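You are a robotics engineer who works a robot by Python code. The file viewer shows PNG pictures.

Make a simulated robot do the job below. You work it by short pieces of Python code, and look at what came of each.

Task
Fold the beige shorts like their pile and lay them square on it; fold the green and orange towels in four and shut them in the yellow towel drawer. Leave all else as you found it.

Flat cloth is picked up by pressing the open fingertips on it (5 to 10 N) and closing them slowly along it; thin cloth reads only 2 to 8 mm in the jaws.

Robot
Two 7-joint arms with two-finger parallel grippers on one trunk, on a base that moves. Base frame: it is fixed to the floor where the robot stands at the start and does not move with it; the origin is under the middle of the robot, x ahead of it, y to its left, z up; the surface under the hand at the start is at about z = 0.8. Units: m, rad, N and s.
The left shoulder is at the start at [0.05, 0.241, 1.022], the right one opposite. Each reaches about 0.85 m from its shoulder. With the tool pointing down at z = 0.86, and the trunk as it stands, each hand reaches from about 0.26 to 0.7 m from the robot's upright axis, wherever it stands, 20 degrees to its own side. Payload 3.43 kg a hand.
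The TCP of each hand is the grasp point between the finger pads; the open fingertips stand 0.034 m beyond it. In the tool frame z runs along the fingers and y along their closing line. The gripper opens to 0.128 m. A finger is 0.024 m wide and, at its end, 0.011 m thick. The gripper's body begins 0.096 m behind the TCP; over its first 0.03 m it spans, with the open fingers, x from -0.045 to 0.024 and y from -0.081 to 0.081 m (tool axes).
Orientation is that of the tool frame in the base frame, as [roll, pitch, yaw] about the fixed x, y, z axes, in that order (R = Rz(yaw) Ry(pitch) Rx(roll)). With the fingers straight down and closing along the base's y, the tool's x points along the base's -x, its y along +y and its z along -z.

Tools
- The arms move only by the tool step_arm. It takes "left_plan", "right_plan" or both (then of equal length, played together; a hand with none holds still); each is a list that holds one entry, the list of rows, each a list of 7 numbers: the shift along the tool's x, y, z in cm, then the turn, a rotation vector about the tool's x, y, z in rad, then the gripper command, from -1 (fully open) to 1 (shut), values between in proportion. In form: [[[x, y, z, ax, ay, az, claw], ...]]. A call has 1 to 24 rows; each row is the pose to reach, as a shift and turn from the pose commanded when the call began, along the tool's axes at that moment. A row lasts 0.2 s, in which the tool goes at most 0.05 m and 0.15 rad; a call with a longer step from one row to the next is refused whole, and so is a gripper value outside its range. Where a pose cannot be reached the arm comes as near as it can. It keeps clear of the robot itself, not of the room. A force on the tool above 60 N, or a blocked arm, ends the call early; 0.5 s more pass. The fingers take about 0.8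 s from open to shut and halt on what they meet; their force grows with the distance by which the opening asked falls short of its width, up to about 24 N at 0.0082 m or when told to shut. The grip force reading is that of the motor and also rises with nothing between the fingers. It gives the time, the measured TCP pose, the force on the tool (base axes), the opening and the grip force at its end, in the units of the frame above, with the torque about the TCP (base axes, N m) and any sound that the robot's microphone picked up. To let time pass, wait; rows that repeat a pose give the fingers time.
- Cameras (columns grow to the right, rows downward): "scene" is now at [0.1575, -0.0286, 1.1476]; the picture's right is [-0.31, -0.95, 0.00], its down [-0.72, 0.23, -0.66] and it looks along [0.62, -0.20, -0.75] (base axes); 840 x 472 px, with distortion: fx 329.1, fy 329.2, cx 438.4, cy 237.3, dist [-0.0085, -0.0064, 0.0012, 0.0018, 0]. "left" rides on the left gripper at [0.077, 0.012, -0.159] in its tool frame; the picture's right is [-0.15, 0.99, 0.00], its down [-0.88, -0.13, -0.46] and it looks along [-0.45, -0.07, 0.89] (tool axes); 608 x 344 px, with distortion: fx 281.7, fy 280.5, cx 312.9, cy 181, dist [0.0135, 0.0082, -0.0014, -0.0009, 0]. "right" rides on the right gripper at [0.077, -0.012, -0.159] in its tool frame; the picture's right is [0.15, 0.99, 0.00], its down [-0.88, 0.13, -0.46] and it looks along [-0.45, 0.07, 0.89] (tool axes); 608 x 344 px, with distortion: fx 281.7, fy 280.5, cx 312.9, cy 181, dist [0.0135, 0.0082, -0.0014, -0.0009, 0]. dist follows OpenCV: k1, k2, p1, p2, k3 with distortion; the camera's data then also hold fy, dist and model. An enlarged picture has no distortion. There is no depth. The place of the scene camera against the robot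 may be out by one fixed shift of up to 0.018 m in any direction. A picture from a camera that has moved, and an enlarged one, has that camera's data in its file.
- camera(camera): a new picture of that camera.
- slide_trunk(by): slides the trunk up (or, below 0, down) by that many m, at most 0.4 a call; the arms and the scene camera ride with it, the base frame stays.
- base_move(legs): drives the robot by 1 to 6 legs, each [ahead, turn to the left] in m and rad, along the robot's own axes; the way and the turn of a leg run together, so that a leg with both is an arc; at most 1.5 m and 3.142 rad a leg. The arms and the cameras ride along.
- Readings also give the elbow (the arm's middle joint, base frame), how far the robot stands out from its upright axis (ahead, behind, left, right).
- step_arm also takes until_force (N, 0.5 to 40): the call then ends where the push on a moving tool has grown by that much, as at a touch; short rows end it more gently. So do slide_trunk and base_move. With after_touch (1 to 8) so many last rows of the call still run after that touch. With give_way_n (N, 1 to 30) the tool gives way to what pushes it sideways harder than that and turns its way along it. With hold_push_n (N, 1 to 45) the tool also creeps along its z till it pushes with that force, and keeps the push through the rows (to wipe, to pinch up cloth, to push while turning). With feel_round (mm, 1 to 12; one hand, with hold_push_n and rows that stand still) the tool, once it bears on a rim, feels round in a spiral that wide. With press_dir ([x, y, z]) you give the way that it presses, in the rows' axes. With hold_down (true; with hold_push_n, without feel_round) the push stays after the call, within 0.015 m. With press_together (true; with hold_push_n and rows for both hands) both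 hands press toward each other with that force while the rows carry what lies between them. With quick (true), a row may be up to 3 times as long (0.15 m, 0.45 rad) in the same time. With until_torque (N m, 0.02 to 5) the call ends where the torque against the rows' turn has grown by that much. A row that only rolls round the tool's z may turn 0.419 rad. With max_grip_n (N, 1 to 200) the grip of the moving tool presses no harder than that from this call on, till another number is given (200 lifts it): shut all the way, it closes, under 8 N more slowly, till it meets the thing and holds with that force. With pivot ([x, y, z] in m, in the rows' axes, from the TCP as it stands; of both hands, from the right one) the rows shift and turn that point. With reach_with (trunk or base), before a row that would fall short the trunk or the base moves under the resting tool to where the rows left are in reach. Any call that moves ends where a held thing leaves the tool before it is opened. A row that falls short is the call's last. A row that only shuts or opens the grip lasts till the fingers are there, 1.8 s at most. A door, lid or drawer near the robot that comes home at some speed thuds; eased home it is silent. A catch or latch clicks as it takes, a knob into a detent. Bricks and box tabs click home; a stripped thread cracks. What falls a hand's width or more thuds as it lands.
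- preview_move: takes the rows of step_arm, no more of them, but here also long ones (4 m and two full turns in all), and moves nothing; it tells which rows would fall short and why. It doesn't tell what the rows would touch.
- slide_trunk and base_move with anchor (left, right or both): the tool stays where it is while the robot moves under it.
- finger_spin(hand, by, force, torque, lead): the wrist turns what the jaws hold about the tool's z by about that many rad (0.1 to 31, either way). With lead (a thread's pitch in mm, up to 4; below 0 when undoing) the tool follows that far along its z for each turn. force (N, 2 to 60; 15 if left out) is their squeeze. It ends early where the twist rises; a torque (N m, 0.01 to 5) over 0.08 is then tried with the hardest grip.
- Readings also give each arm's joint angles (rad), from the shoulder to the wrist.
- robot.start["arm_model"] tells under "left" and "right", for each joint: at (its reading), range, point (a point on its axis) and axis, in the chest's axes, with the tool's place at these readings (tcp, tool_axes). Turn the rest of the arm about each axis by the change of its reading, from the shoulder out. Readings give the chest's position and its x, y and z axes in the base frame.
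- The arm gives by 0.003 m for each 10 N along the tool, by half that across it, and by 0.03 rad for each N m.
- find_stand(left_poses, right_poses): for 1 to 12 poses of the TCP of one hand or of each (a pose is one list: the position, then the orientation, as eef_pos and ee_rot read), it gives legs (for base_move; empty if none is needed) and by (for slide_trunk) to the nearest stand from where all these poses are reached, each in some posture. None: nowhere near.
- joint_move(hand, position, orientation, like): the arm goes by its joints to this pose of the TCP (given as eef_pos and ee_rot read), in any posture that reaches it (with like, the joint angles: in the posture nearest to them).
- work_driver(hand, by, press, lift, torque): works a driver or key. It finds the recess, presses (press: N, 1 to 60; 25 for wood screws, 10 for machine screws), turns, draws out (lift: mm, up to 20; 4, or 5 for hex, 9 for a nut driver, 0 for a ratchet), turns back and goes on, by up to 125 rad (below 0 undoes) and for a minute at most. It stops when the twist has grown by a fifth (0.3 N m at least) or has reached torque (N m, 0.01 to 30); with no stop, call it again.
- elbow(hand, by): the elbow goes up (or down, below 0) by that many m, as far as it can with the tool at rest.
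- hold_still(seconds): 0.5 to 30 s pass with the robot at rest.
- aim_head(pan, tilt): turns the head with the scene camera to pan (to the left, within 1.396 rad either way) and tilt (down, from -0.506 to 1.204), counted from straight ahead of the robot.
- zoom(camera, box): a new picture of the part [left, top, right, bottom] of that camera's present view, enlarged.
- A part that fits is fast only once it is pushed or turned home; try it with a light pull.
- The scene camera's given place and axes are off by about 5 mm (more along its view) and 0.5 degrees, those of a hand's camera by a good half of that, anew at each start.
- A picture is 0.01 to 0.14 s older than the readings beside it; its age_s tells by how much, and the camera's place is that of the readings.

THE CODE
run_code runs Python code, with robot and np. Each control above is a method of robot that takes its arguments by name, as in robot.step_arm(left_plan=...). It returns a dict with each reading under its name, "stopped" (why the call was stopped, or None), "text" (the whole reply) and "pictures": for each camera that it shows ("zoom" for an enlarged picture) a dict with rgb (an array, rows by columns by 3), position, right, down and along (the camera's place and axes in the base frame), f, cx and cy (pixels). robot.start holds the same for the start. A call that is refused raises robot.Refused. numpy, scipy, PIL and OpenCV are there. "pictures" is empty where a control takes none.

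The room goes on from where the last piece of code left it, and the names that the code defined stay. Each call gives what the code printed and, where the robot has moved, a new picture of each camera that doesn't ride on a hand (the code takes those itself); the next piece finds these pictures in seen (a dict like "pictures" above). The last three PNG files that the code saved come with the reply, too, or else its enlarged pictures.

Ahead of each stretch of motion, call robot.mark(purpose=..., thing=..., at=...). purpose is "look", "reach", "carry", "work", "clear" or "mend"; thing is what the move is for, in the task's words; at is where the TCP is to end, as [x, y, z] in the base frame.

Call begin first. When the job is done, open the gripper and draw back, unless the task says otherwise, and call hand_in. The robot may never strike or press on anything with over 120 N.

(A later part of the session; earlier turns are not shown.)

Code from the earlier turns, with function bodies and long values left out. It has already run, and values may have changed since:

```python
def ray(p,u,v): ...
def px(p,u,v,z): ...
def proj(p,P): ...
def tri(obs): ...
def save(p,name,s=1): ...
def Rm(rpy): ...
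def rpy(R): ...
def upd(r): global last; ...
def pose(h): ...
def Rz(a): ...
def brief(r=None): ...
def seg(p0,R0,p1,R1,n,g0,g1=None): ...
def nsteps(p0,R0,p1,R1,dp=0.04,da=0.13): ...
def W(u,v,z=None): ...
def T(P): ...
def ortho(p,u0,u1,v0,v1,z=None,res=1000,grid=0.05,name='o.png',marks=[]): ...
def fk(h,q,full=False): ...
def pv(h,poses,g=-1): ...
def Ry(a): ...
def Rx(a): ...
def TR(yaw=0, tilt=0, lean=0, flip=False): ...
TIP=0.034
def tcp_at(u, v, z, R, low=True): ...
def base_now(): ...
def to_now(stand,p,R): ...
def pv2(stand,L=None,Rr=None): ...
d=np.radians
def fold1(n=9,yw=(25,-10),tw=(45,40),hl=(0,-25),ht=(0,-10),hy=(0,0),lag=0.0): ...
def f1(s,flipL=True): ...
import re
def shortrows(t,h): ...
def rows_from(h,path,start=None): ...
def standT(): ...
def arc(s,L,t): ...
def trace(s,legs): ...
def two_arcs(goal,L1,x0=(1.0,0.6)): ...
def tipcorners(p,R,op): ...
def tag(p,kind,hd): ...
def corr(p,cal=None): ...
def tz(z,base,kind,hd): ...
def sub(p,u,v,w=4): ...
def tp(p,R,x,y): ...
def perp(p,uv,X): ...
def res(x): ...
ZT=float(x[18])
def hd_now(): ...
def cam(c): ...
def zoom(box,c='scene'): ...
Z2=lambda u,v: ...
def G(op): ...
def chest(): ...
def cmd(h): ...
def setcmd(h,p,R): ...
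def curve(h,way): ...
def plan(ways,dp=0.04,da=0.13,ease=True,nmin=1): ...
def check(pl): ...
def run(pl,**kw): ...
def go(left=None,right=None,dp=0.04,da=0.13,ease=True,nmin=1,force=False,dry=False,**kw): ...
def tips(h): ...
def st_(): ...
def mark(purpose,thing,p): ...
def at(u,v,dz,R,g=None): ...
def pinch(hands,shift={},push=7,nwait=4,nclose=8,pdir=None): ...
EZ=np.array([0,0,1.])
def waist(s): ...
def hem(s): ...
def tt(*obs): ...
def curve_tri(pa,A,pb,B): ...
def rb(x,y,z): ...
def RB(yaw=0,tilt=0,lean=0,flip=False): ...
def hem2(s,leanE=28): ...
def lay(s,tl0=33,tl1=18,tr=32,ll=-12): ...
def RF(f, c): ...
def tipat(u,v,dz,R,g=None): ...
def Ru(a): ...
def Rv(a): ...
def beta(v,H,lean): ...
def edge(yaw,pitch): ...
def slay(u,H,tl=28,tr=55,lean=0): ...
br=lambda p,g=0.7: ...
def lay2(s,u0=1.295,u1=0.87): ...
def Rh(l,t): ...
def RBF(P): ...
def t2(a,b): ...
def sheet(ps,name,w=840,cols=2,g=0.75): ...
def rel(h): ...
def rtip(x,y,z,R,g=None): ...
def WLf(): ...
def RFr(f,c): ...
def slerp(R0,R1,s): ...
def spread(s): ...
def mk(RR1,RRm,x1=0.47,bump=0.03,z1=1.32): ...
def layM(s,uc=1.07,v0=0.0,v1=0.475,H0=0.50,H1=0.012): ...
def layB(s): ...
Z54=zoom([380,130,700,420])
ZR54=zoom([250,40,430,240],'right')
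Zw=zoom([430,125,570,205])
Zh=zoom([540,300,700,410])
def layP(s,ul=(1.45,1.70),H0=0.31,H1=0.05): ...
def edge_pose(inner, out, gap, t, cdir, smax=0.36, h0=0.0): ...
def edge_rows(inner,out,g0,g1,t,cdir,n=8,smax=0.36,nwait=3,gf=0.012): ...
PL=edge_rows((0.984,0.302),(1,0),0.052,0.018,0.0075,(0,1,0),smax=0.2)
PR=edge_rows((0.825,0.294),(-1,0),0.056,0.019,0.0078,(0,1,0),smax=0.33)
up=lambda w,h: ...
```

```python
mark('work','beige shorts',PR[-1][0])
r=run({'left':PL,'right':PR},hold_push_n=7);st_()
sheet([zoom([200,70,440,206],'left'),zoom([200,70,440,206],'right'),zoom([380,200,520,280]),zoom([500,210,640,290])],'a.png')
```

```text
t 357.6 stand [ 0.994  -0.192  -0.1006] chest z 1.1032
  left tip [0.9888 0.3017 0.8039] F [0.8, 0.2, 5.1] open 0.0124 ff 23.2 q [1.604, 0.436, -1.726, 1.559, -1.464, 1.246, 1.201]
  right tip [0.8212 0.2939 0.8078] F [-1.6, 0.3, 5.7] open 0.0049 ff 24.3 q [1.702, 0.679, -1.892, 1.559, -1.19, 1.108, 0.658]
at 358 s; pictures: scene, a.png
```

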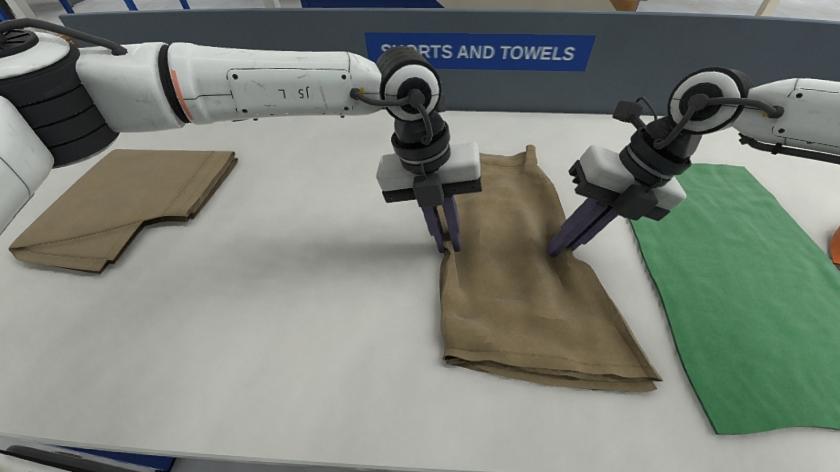

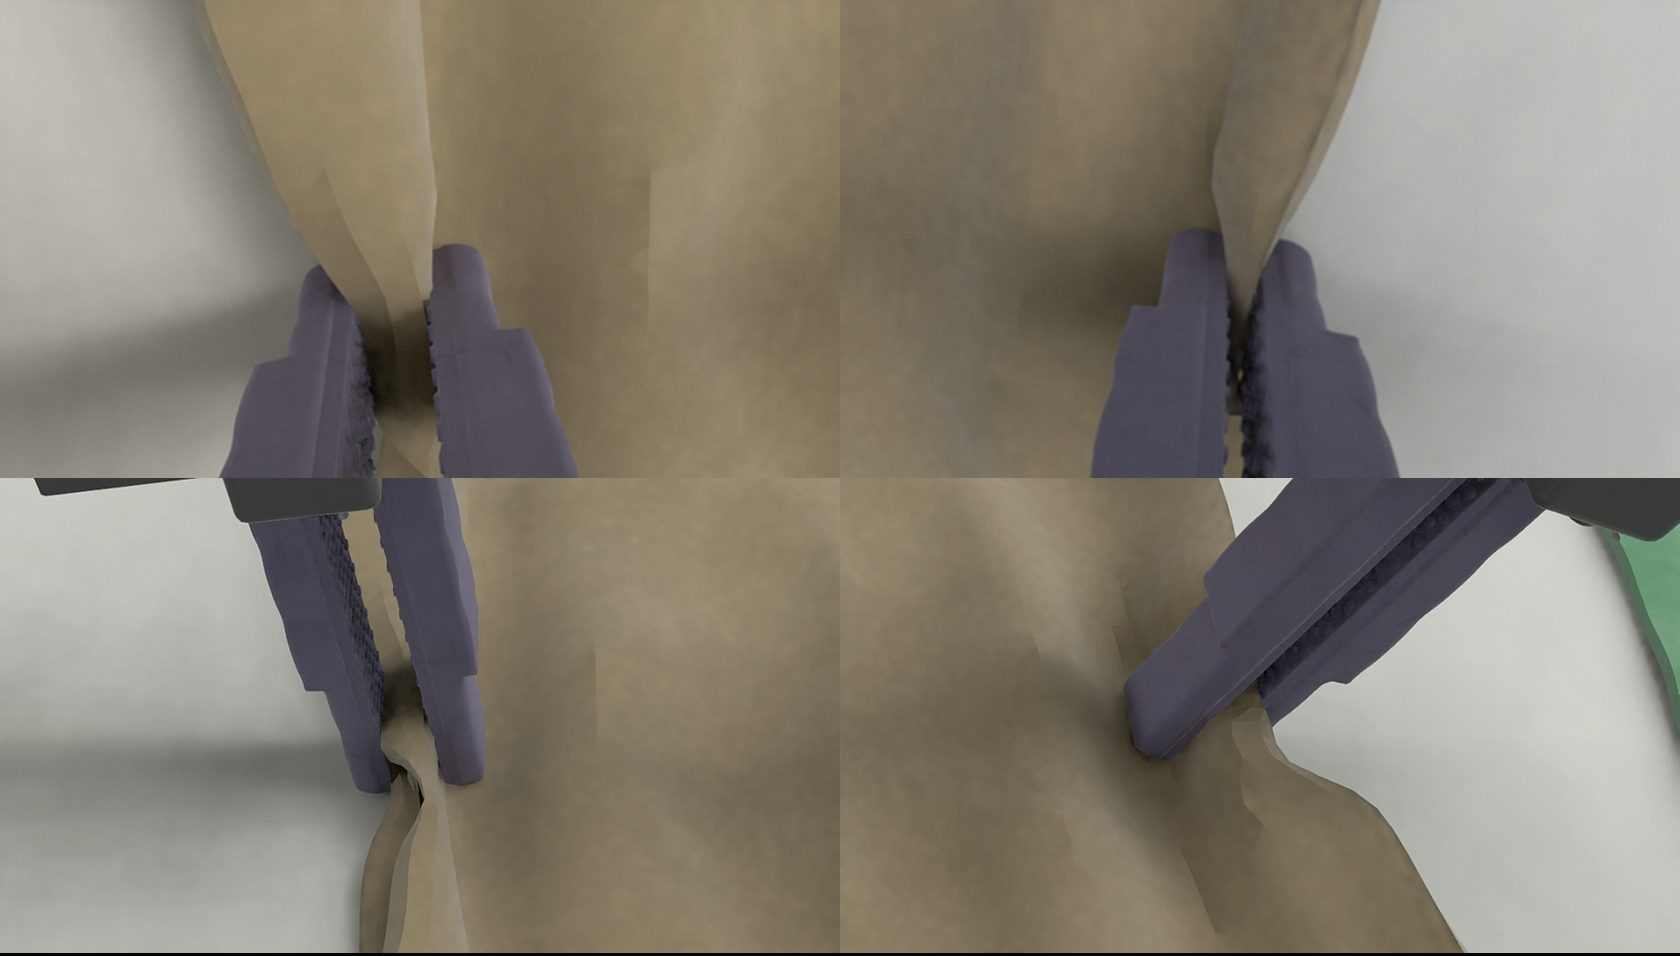

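```python
pL,RL=cmd('left');pR,RR=cmd('right')
mark('work','beige shorts',pR+0.04*EZ)
r=go(left=[(pL+0.025*EZ,RL,1)],right=[(pR+0.04*EZ,RR,1)],dp=0.015);st_()
Z56=zoom([480,190,680,310]);ZR56=zoom([180,40,460,260],'right');save(br(Z56),'a.png',1.5);save(br(ZR56),'b.png',2)
```

```text
t 359.3 stand [ 0.9939 -0.192  -0.1006] chest z 1.1033
  left tip [0.9893 0.3018 0.8264] F [0.1, -2.9, 0.3] open 0.0122 ff 22.6 q [1.639, 0.445, -1.702, 1.567, -1.433, 1.285, 1.201]
  right tip [0.8197 0.2939 0.8443] F [-1.1, 1.9, -1.0] open 0.0047 ff 24.0 q [1.763, 0.688, -1.861, 1.569, -1.159, 1.185, 0.677]
at 359 s; pictures: scene, a.png, b.png
```

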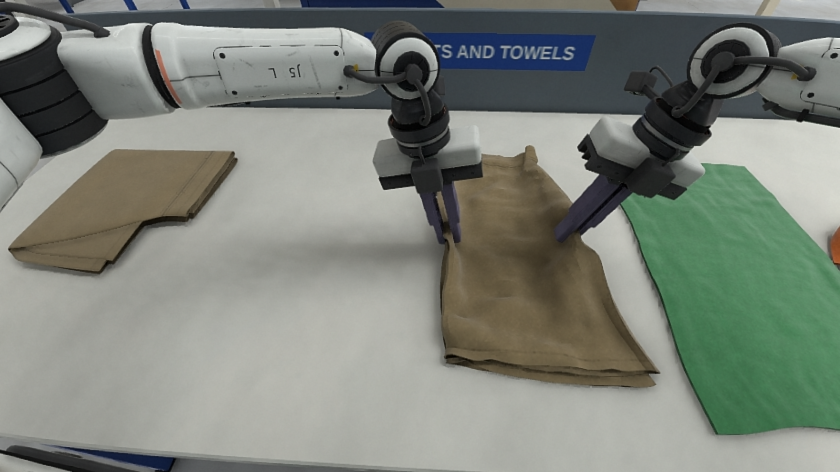

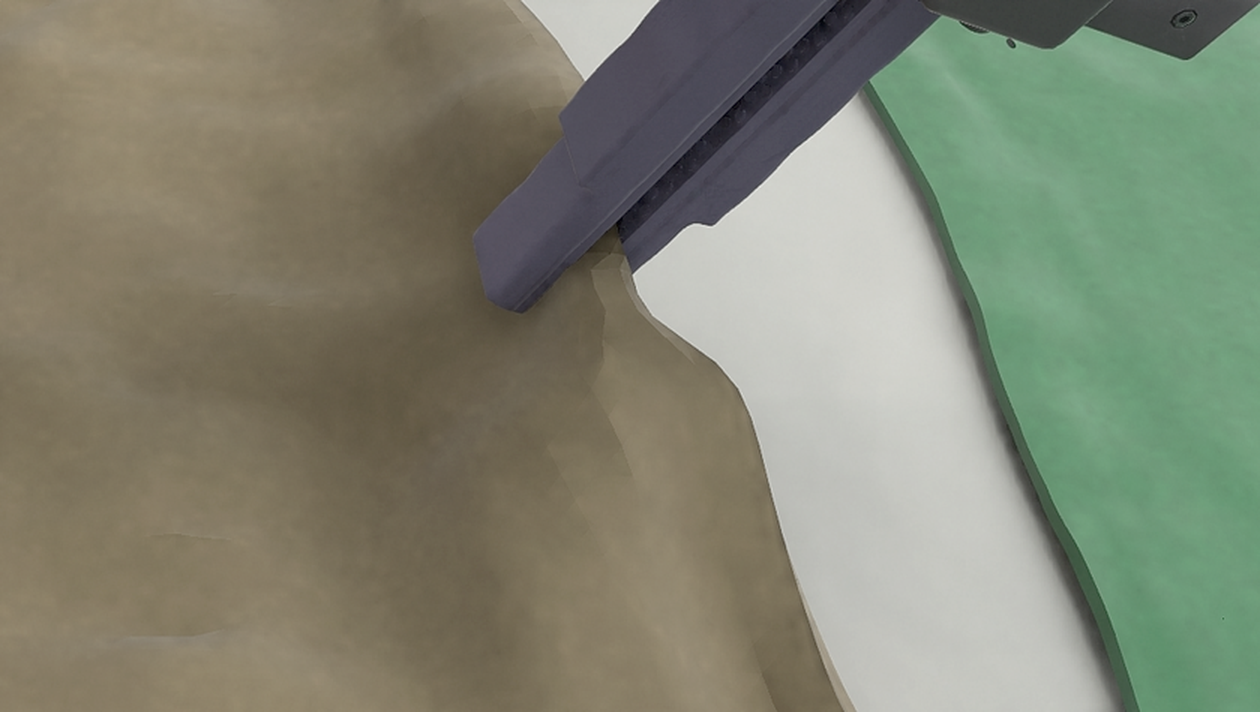

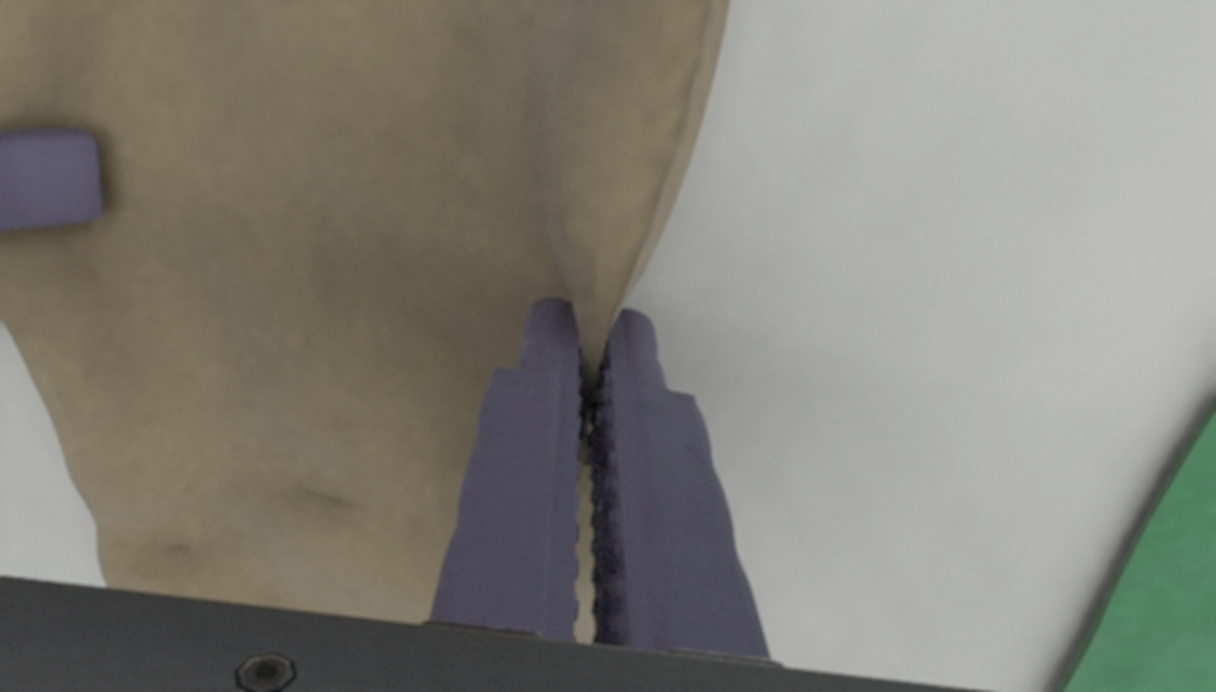

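```python
tR=T(cmd('right')[0]+cmd('right')[1][:,2]*TIP)
Rlean=RF((0.80,0,-0.60),(0,1,0))
w=tipat(tR[0]+0.002,tR[1],0.06,Rlean,1)
mark('look','beige shorts',w[0])
r=go(right=[w],da=0.12);st_()
R57=cam('right');ZR57=zoom([180,40,460,260],'right');save(br(R57),'a.png',2);save(br(ZR57),'b.png',2)
```

```text
t 360.9 stand [ 0.9939 -0.192  -0.1006] chest z 1.1033
  left tip [0.9892 0.3019 0.8262] F [-0.1, -3.1, 0.5] open 0.0122 ff 22.1 q [1.639, 0.445, -1.702, 1.567, -1.433, 1.285, 1.201]
  right tip [0.8218 0.2946 0.8554] F [-0.6, 1.0, -2.2] open 0.0047 ff 23.7 q [1.417, 0.89, -1.606, 1.414, -0.716, 1.129, 0.127]
at 361 s; pictures: scene, a.png, b.png
```

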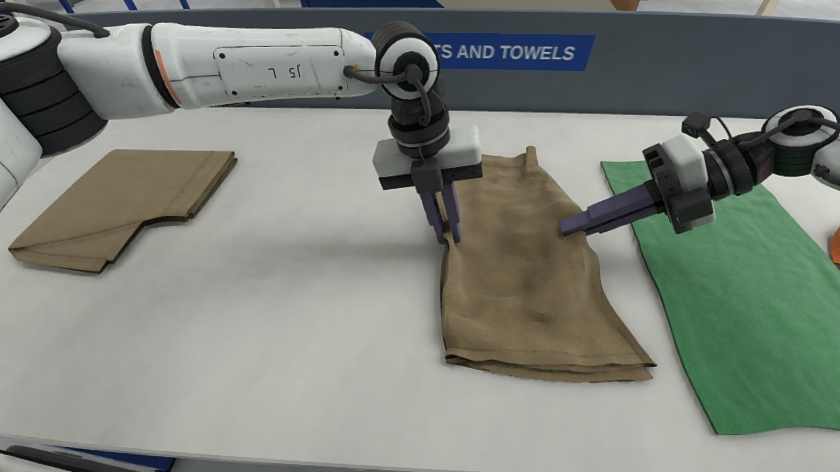

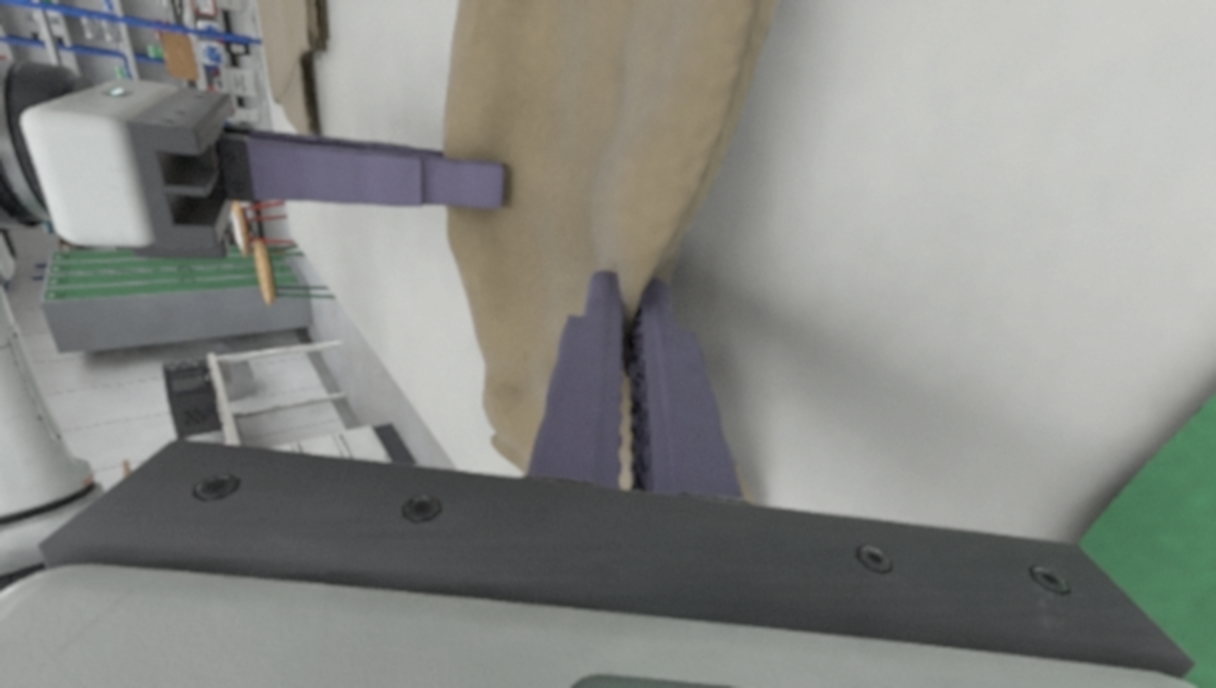

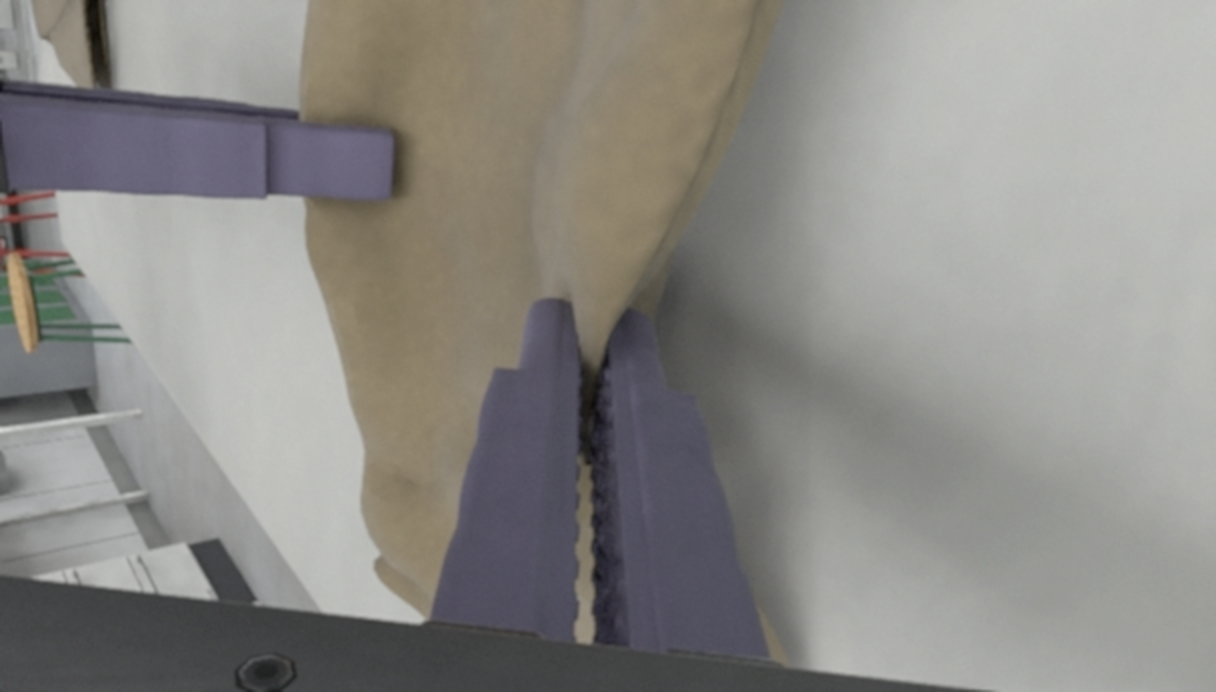

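```python
for P_ in [(0.83,0.31,0.003),(0.80,0.38,0.003),(0.86,0.31,0.003),(0.89,0.31,0.003),(0.83,0.31,0.04)]: print(P_,proj(ZR57,W(P_[0],P_[1],ZT+P_[2]))*2)
ZR57b=zoom([290,80,390,190],'right');save(br(ZR57b,0.6),'a.png',2)
Z57=zoom([520,200,680,400]);save(br(Z57),'b.png',1.5)
```

```text
(0.83, 0.31, 0.003) [[729.616  259.9916]]
(0.8, 0.38, 0.003) [[907.7135 -25.0336]]
(0.86, 0.31, 0.003) [[655.5857 227.8387]]
(0.89, 0.31, 0.003) [[592.3239 200.3629]]
(0.83, 0.31, 0.04) [[623.3751 268.3202]]
at 361 s; pictures: a.png, b.png
```

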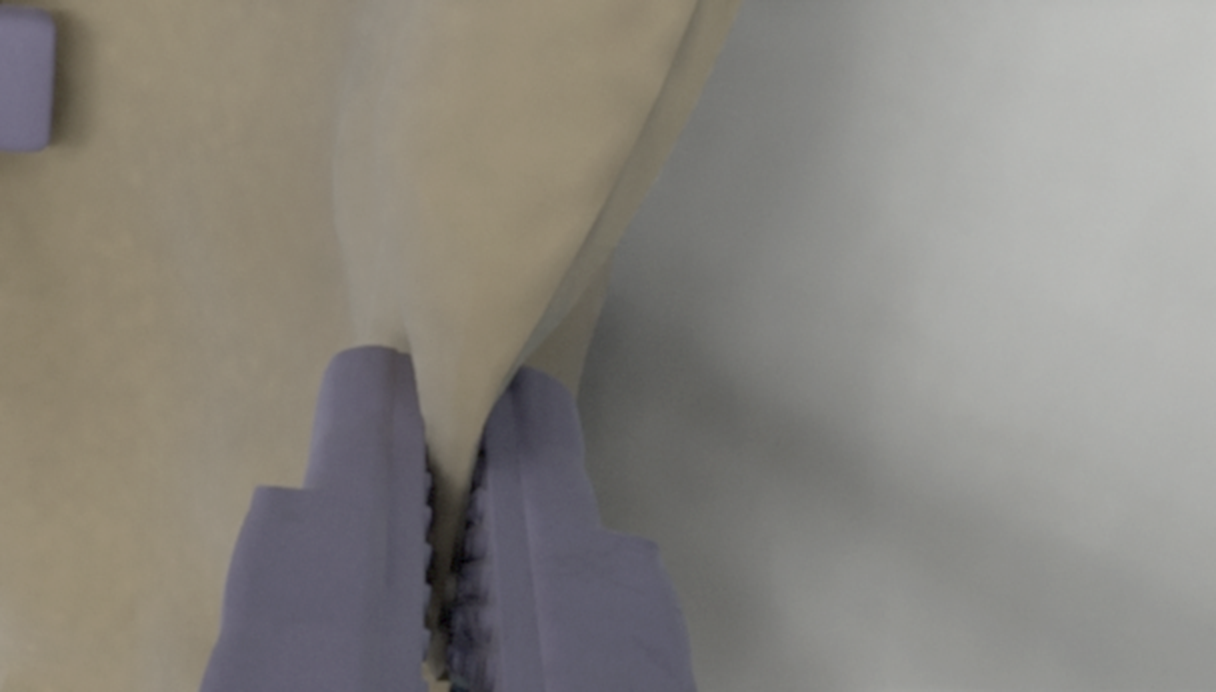

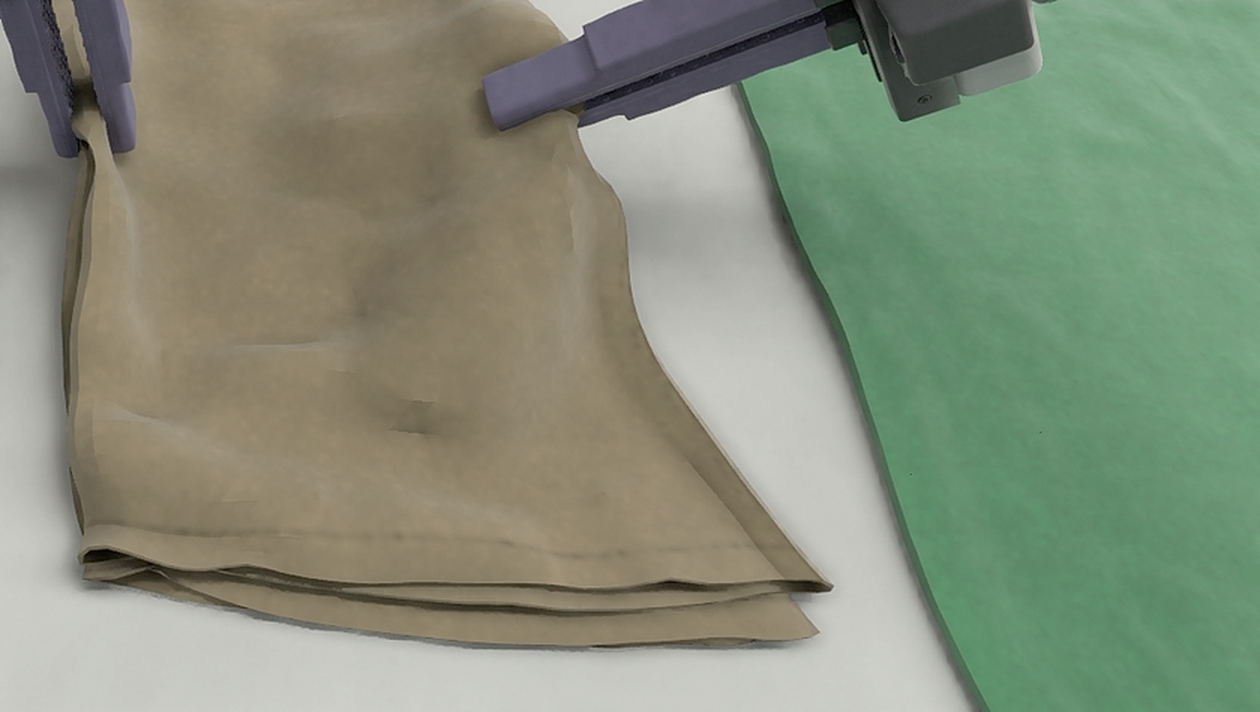

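```python
pL,RL=cmd('left');pR,RR=cmd('right')
mark('work','beige shorts',pR+0.03*EZ)
r=go(left=[(pL+0.04*EZ,RL,1)],right=[(pR+0.03*EZ,RR,1)],dp=0.015);st_()
R58=cam('right');ZR58=zoom([180,40,460,260],'right');save(br(ZR58),'a.png',2);Z58=zoom([400,130,720,400]);save(br(Z58),'b.png',1.5)
```

```text
t 361.9 stand [ 0.9939 -0.192  -0.1006] chest z 1.1032
  left tip [0.9894 0.3018 0.8664] F [-1.0, -2.1, -1.9] open 0.0122 ff 22.0 q [1.698, 0.447, -1.658, 1.564, -1.381, 1.354, 1.201]
  right tip [0.8221 0.2941 0.8851] F [0.0, 1.3, -3.4] open 0.0047 ff 24.1 q [1.466, 0.904, -1.588, 1.435, -0.712, 1.164, 0.182]
at 362 s; pictures: scene, a.png, b.png
```

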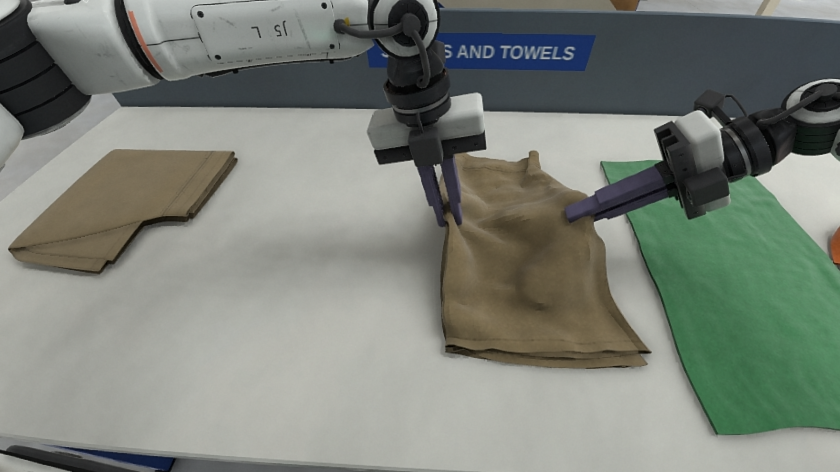

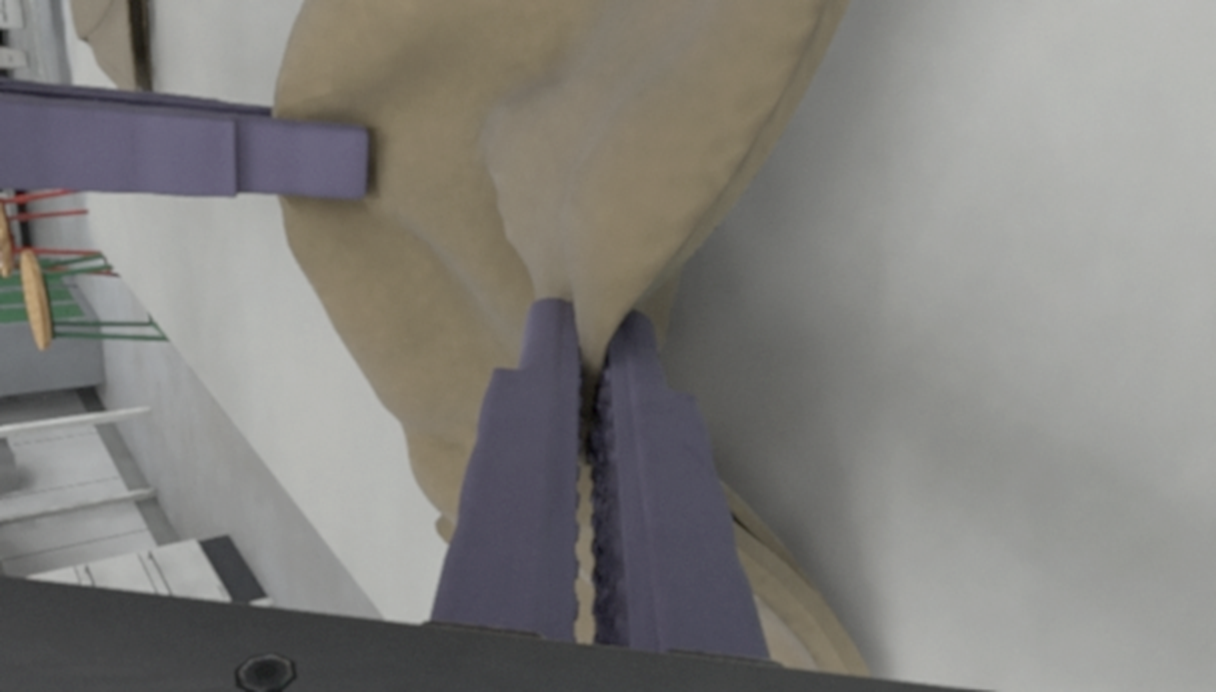

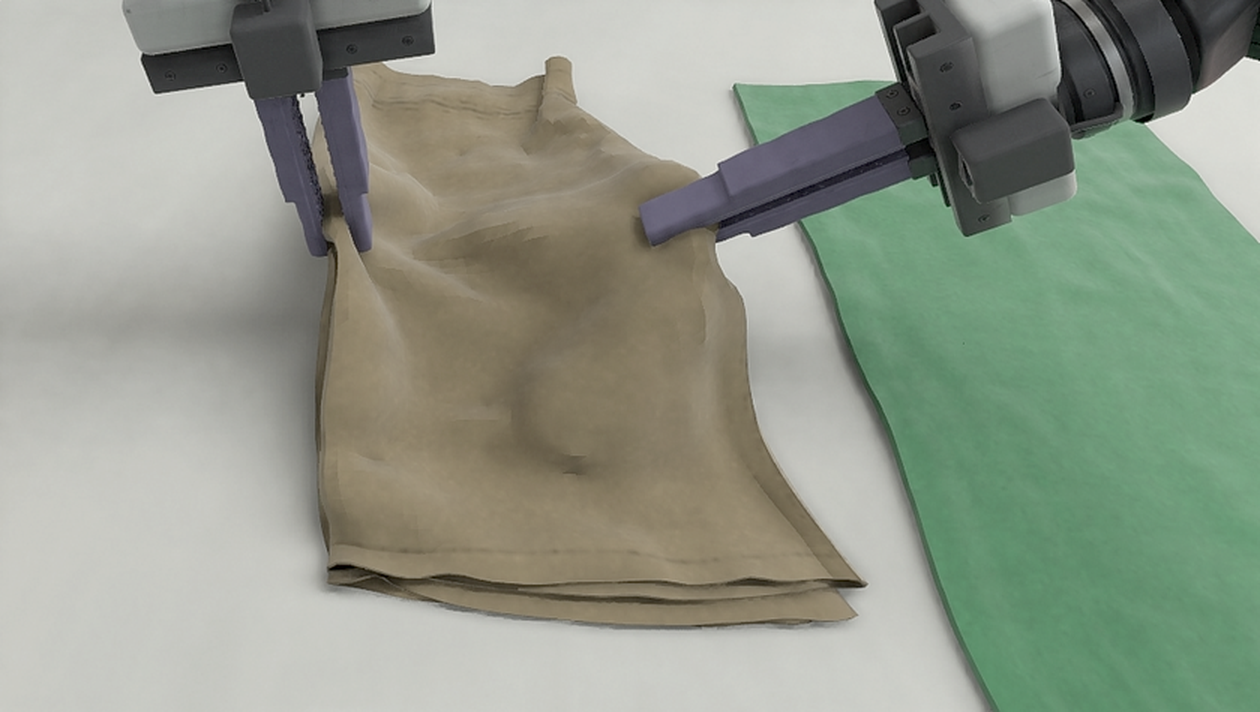

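```python
tR=T(cmd('right')[0]+cmd('right')[1][:,2]*TIP);print(tR)
Rl75=RF((np.sin(d(77)),0,-np.cos(d(77))),(0,1,0))
w=tipat(tR[0],tR[1],tR[2]-ZT,Rl75,1)
mark('mend','beige shorts',w[0])
r=go(right=[w],da=0.12);st_()
R59=cam('right');ZR59=zoom([180,40,460,260],'right');save(br(R59),'a.png',2);save(br(ZR59,0.6),'b.png',2)
```

```text
[0.8221 0.2939 0.8851]
t 363.1 stand [ 0.9939 -0.192  -0.1006] chest z 1.1027
  left tip [0.9893 0.3018 0.866 ] F [-1.2, -2.3, -1.9] open 0.0122 ff 23.0 q [1.698, 0.447, -1.658, 1.564, -1.379, 1.356, 1.201]
  right tip [0.8218 0.2945 0.8854] F [0.3, 2.7, -2.3] open 0.0047 ff 23.8 q [1.196, 0.881, -1.471, 1.229, -0.325, 1.265, -0.206]
at 363 s; pictures: scene, a.png, b.png
```

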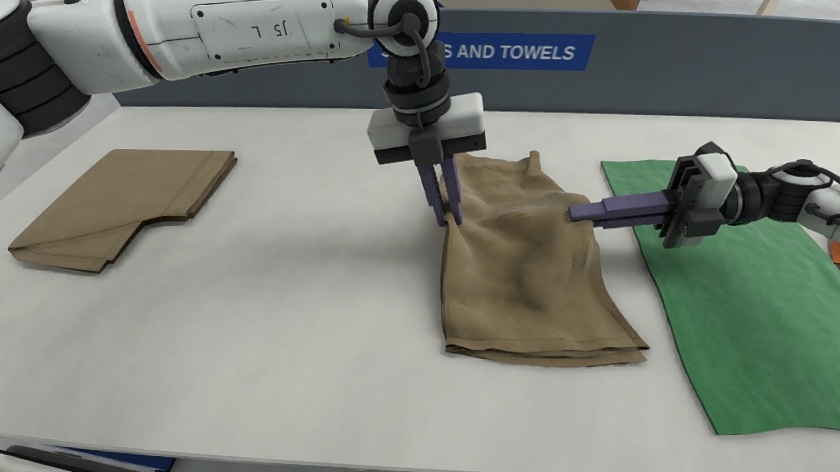

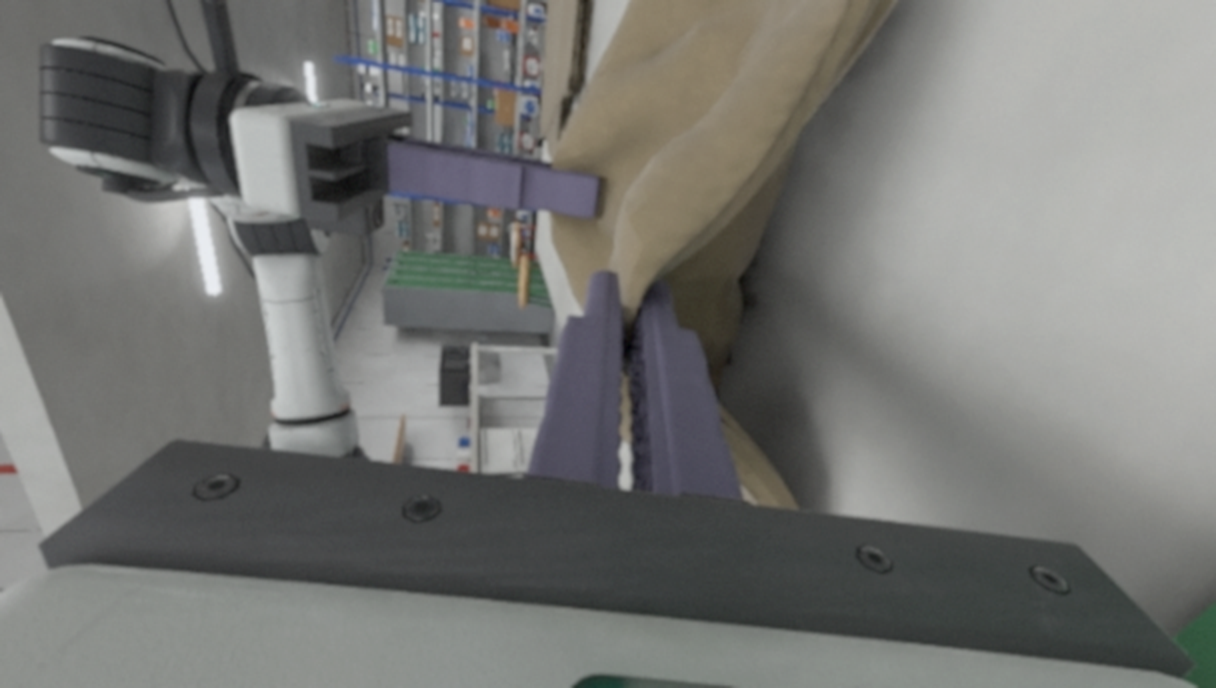

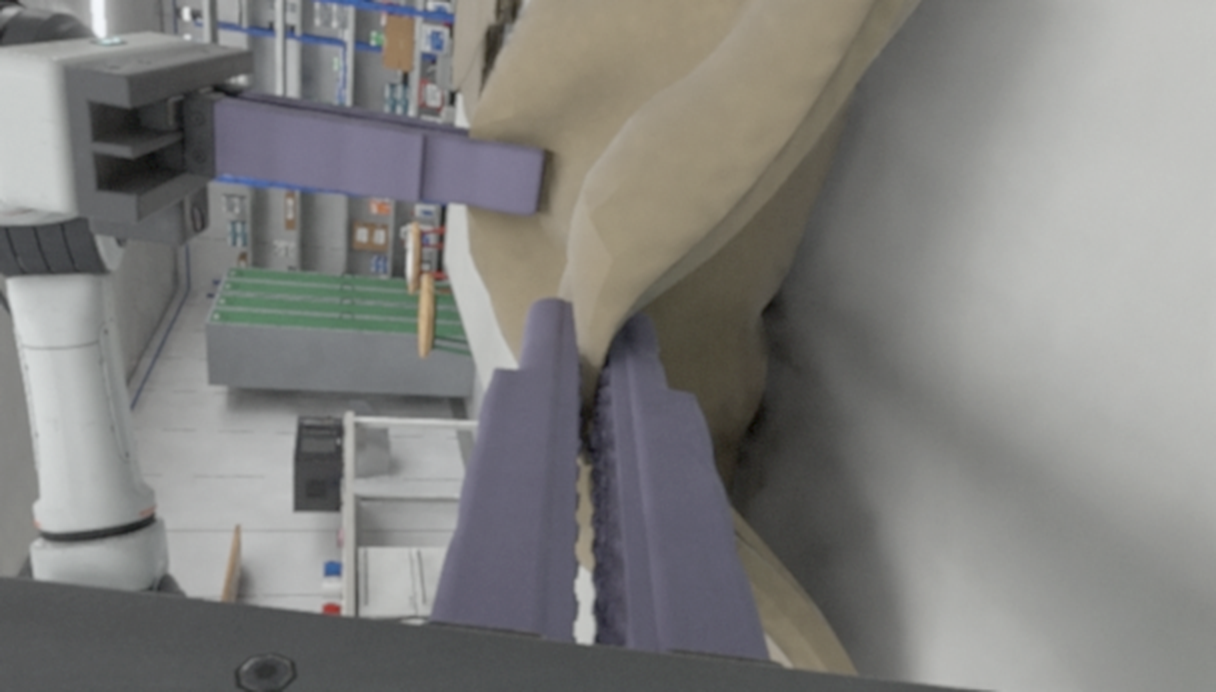

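```python
ZR59b=zoom([300,80,400,170],'right');ZR59c=zoom([340,0,460,100],'right');ZR59d=zoom([320,160,420,260],'right')
save(br(ZR59b,0.55),'a.png',2);sheet([ZR59c,ZR59d],'b.png',g=0.55)
Z59=zoom([540,170,640,260]);save(br(Z59),'c.png',1.5)
for x,y in [(770,305),(750,440)]: print(T(px(ZR59,x/2,y/2,ZT)))
```

```text
[0.9007 0.2827 0.7992]
[0.8907 0.2361 0.7992]
at 363 s; pictures: a.png, b.png, c.png
```

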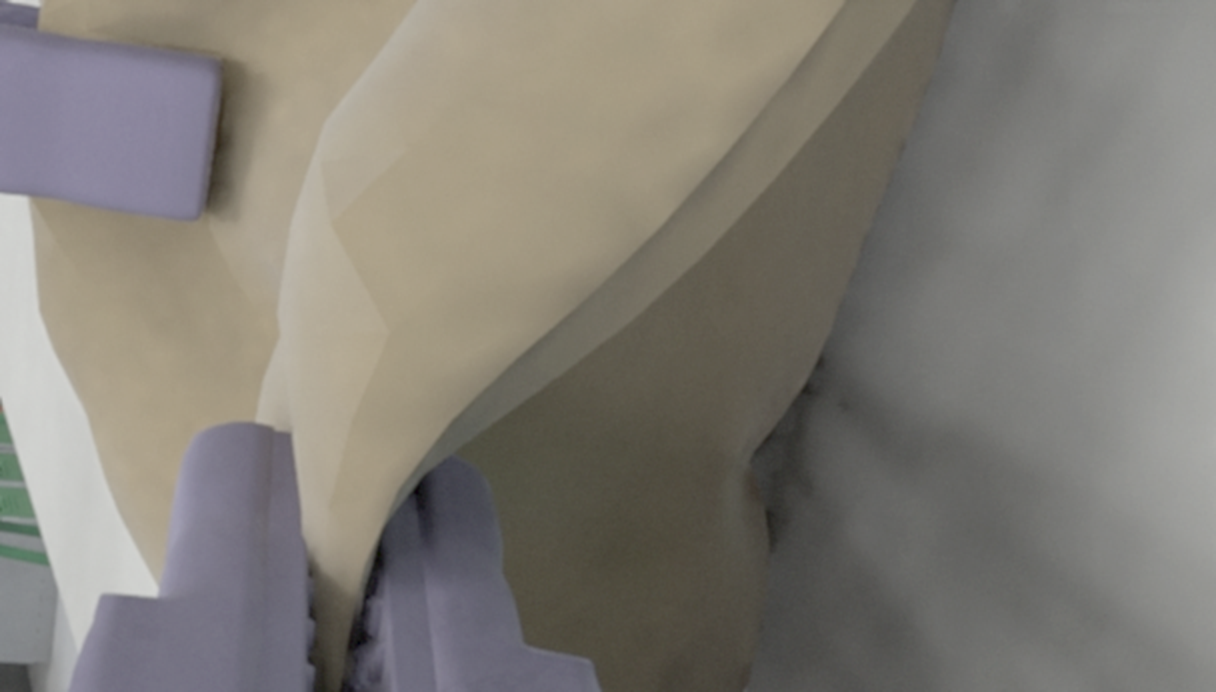

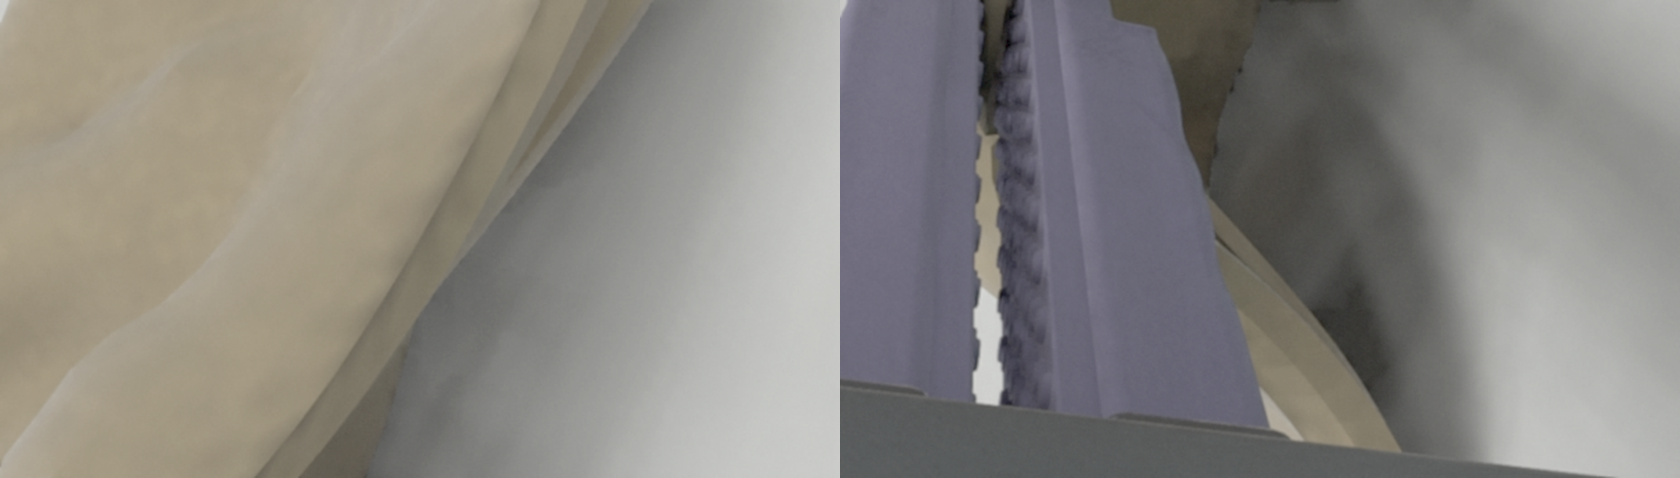

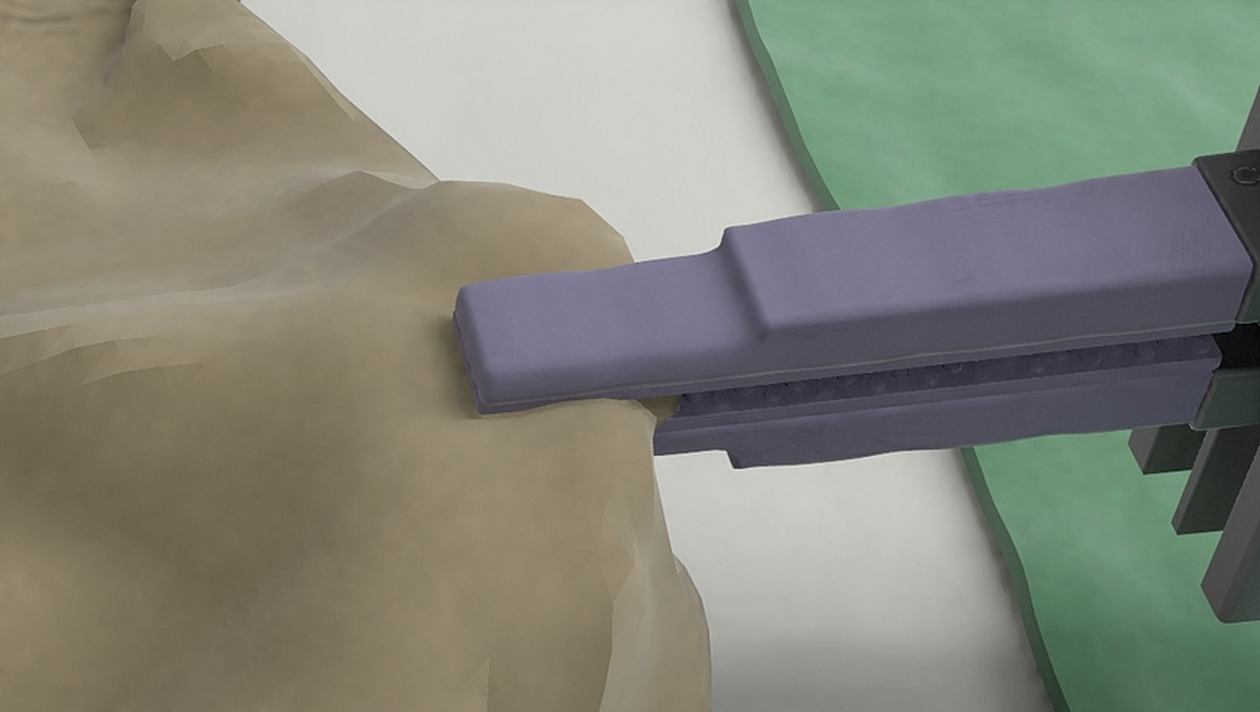

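```python
mark('carry','beige shorts',cmd('right')[0]+0.115*EZ)
r=upd(robot.slide_trunk(by=0.115));print(r['stopped']);st_()
R60=cam('right');save(br(R60,0.6),'a.png',2);Z60=zoom([380,150,720,420]);save(br(Z60),'b.png',1.5)
```

```text
None
t 365.3 stand [ 0.9939 -0.1919 -0.1006] chest z 1.2191
  left tip [0.989  0.3022 0.9802] F [0.4, -1.2, -0.9] open 0.0121 ff 22.3 q [1.698, 0.445, -1.665, 1.564, -1.379, 1.349, 1.199]
  right tip [0.8216 0.295  0.9992] F [1.3, 2.8, -2.1] open 0.0047 ff 23.9 q [1.183, 0.878, -1.457, 1.222, -0.335, 1.269, -0.204]
at 366 s; pictures: scene, a.png, b.png
```

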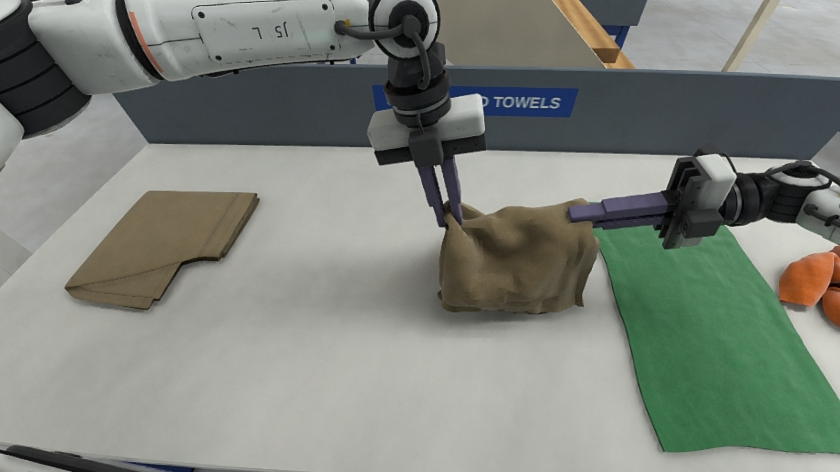

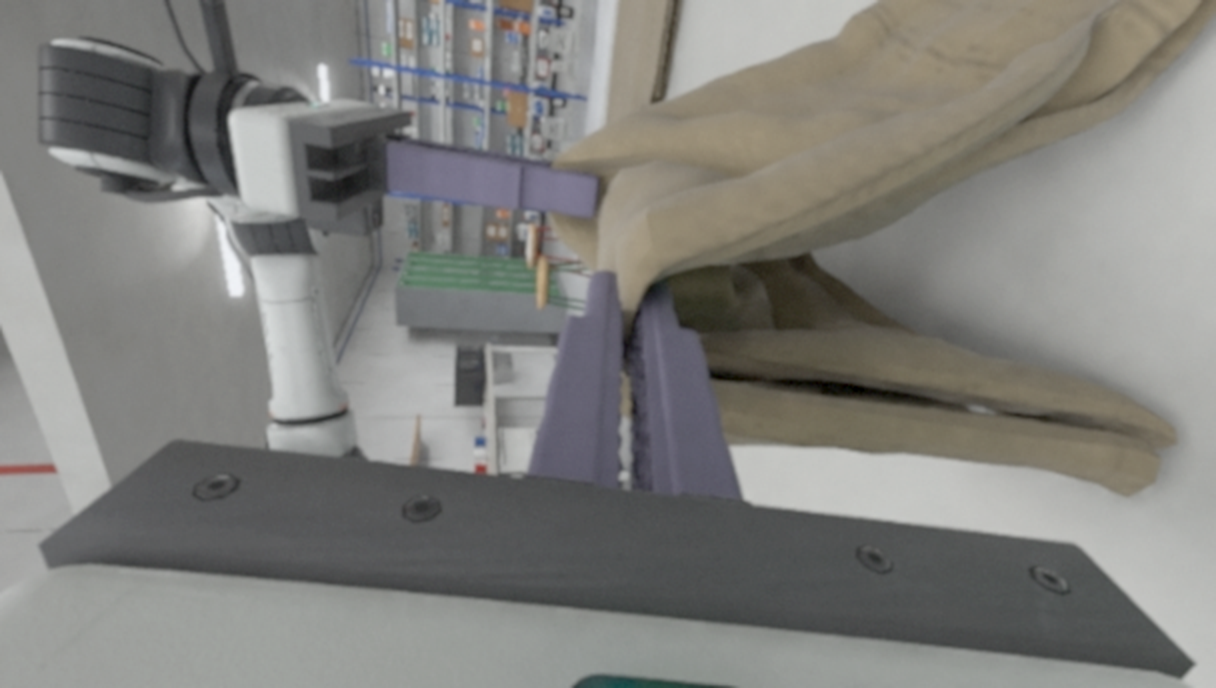

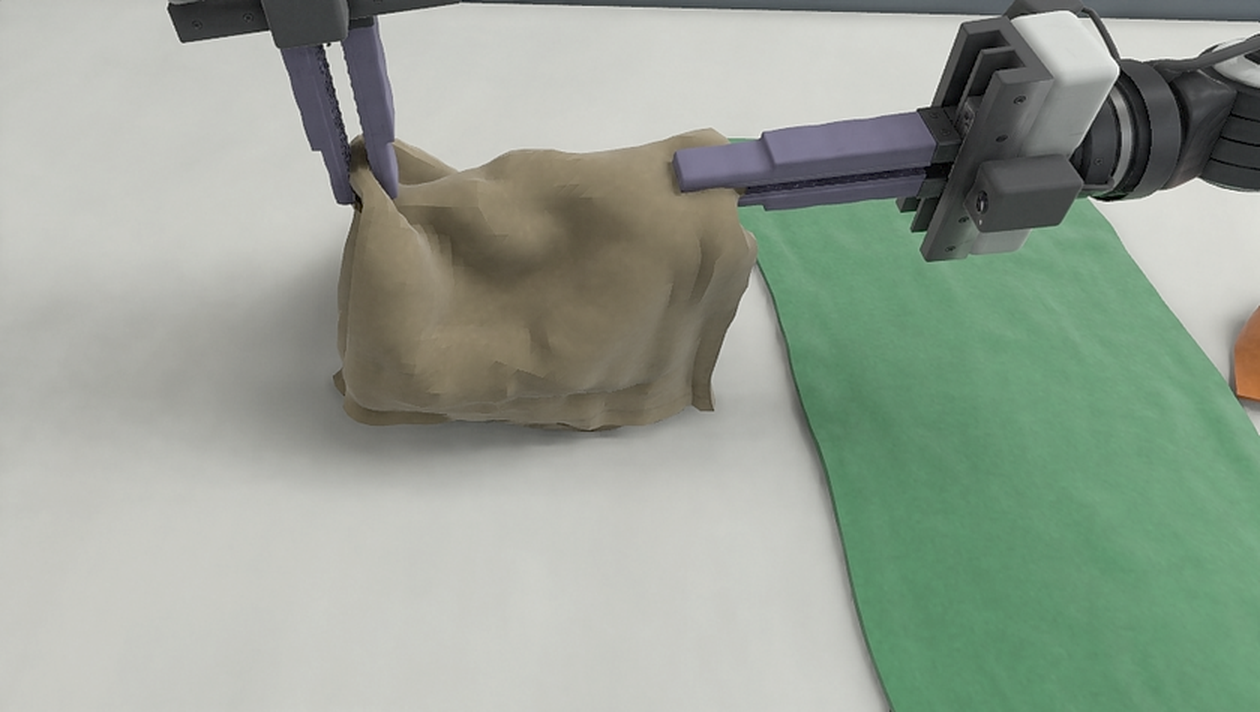

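```python
HP=0.825-ZT
def layP(s,vl=0.492,sep=0.19):
    u=np.interp(s,[0,0.25,0.62,1],[1.425,1.49,1.60,1.70]);h=np.interp(s,[0,0.25,0.62,1],[0.28,0.19,0.11,0.03])+HP
    Rl=RF((-0.45*(1-s),0.45-0.20*s,-0.85),(-1,0,0));Rr=RF((0.05+0.2*s,0.70,-0.70),(-1,0,0))
    return tipat(u,vl,h,Rl,1),tipat(u,vl-sep,h,Rr,1)
for st in [(1.52,-0.185,0),(1.56,-0.185,0),(1.60,-0.185,0),(1.52,-0.19,d(6)),(1.60,-0.19,d(-6))]:
    P=[layP(s) for s in np.linspace(0,1,6)]
    print(st,re.sub(r'; (with reach_with|another|no clear|the last).*','',pv2(st,[p[0][:2] for p in P],[p[1][:2] for p in P])))
```

```text
(1.52, -0.185, 0) every row is in reach
(1.56, -0.185, 0) right hand would fall short: row 5, 6 (row 5: joint 5, 7 at its end (1 is at the shoulder); short by 0.046 m and 0.035 rad
(1.6, -0.185, 0) right hand would fall short: row 5, 6 (row 5: joint 5, 7 at its end (1 is at the shoulder); short by 0.035 m and 0.017 rad
(1.52, -0.19, np.float64(0.10471975511965978)) right hand would fall short: row 4, 5, 6 (row 4: joint 5, 7 at its end (1 is at the shoulder); short by 0.014 m and 0.017 rad
(1.6, -0.19, np.float64(-0.10471975511965978)) right hand would fall short: row 6 (row 6: joint 5, 7 at its end (1 is at the shoulder); short by 0.067 m and 0.035 rad
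at 366 s; pictures: scene
```

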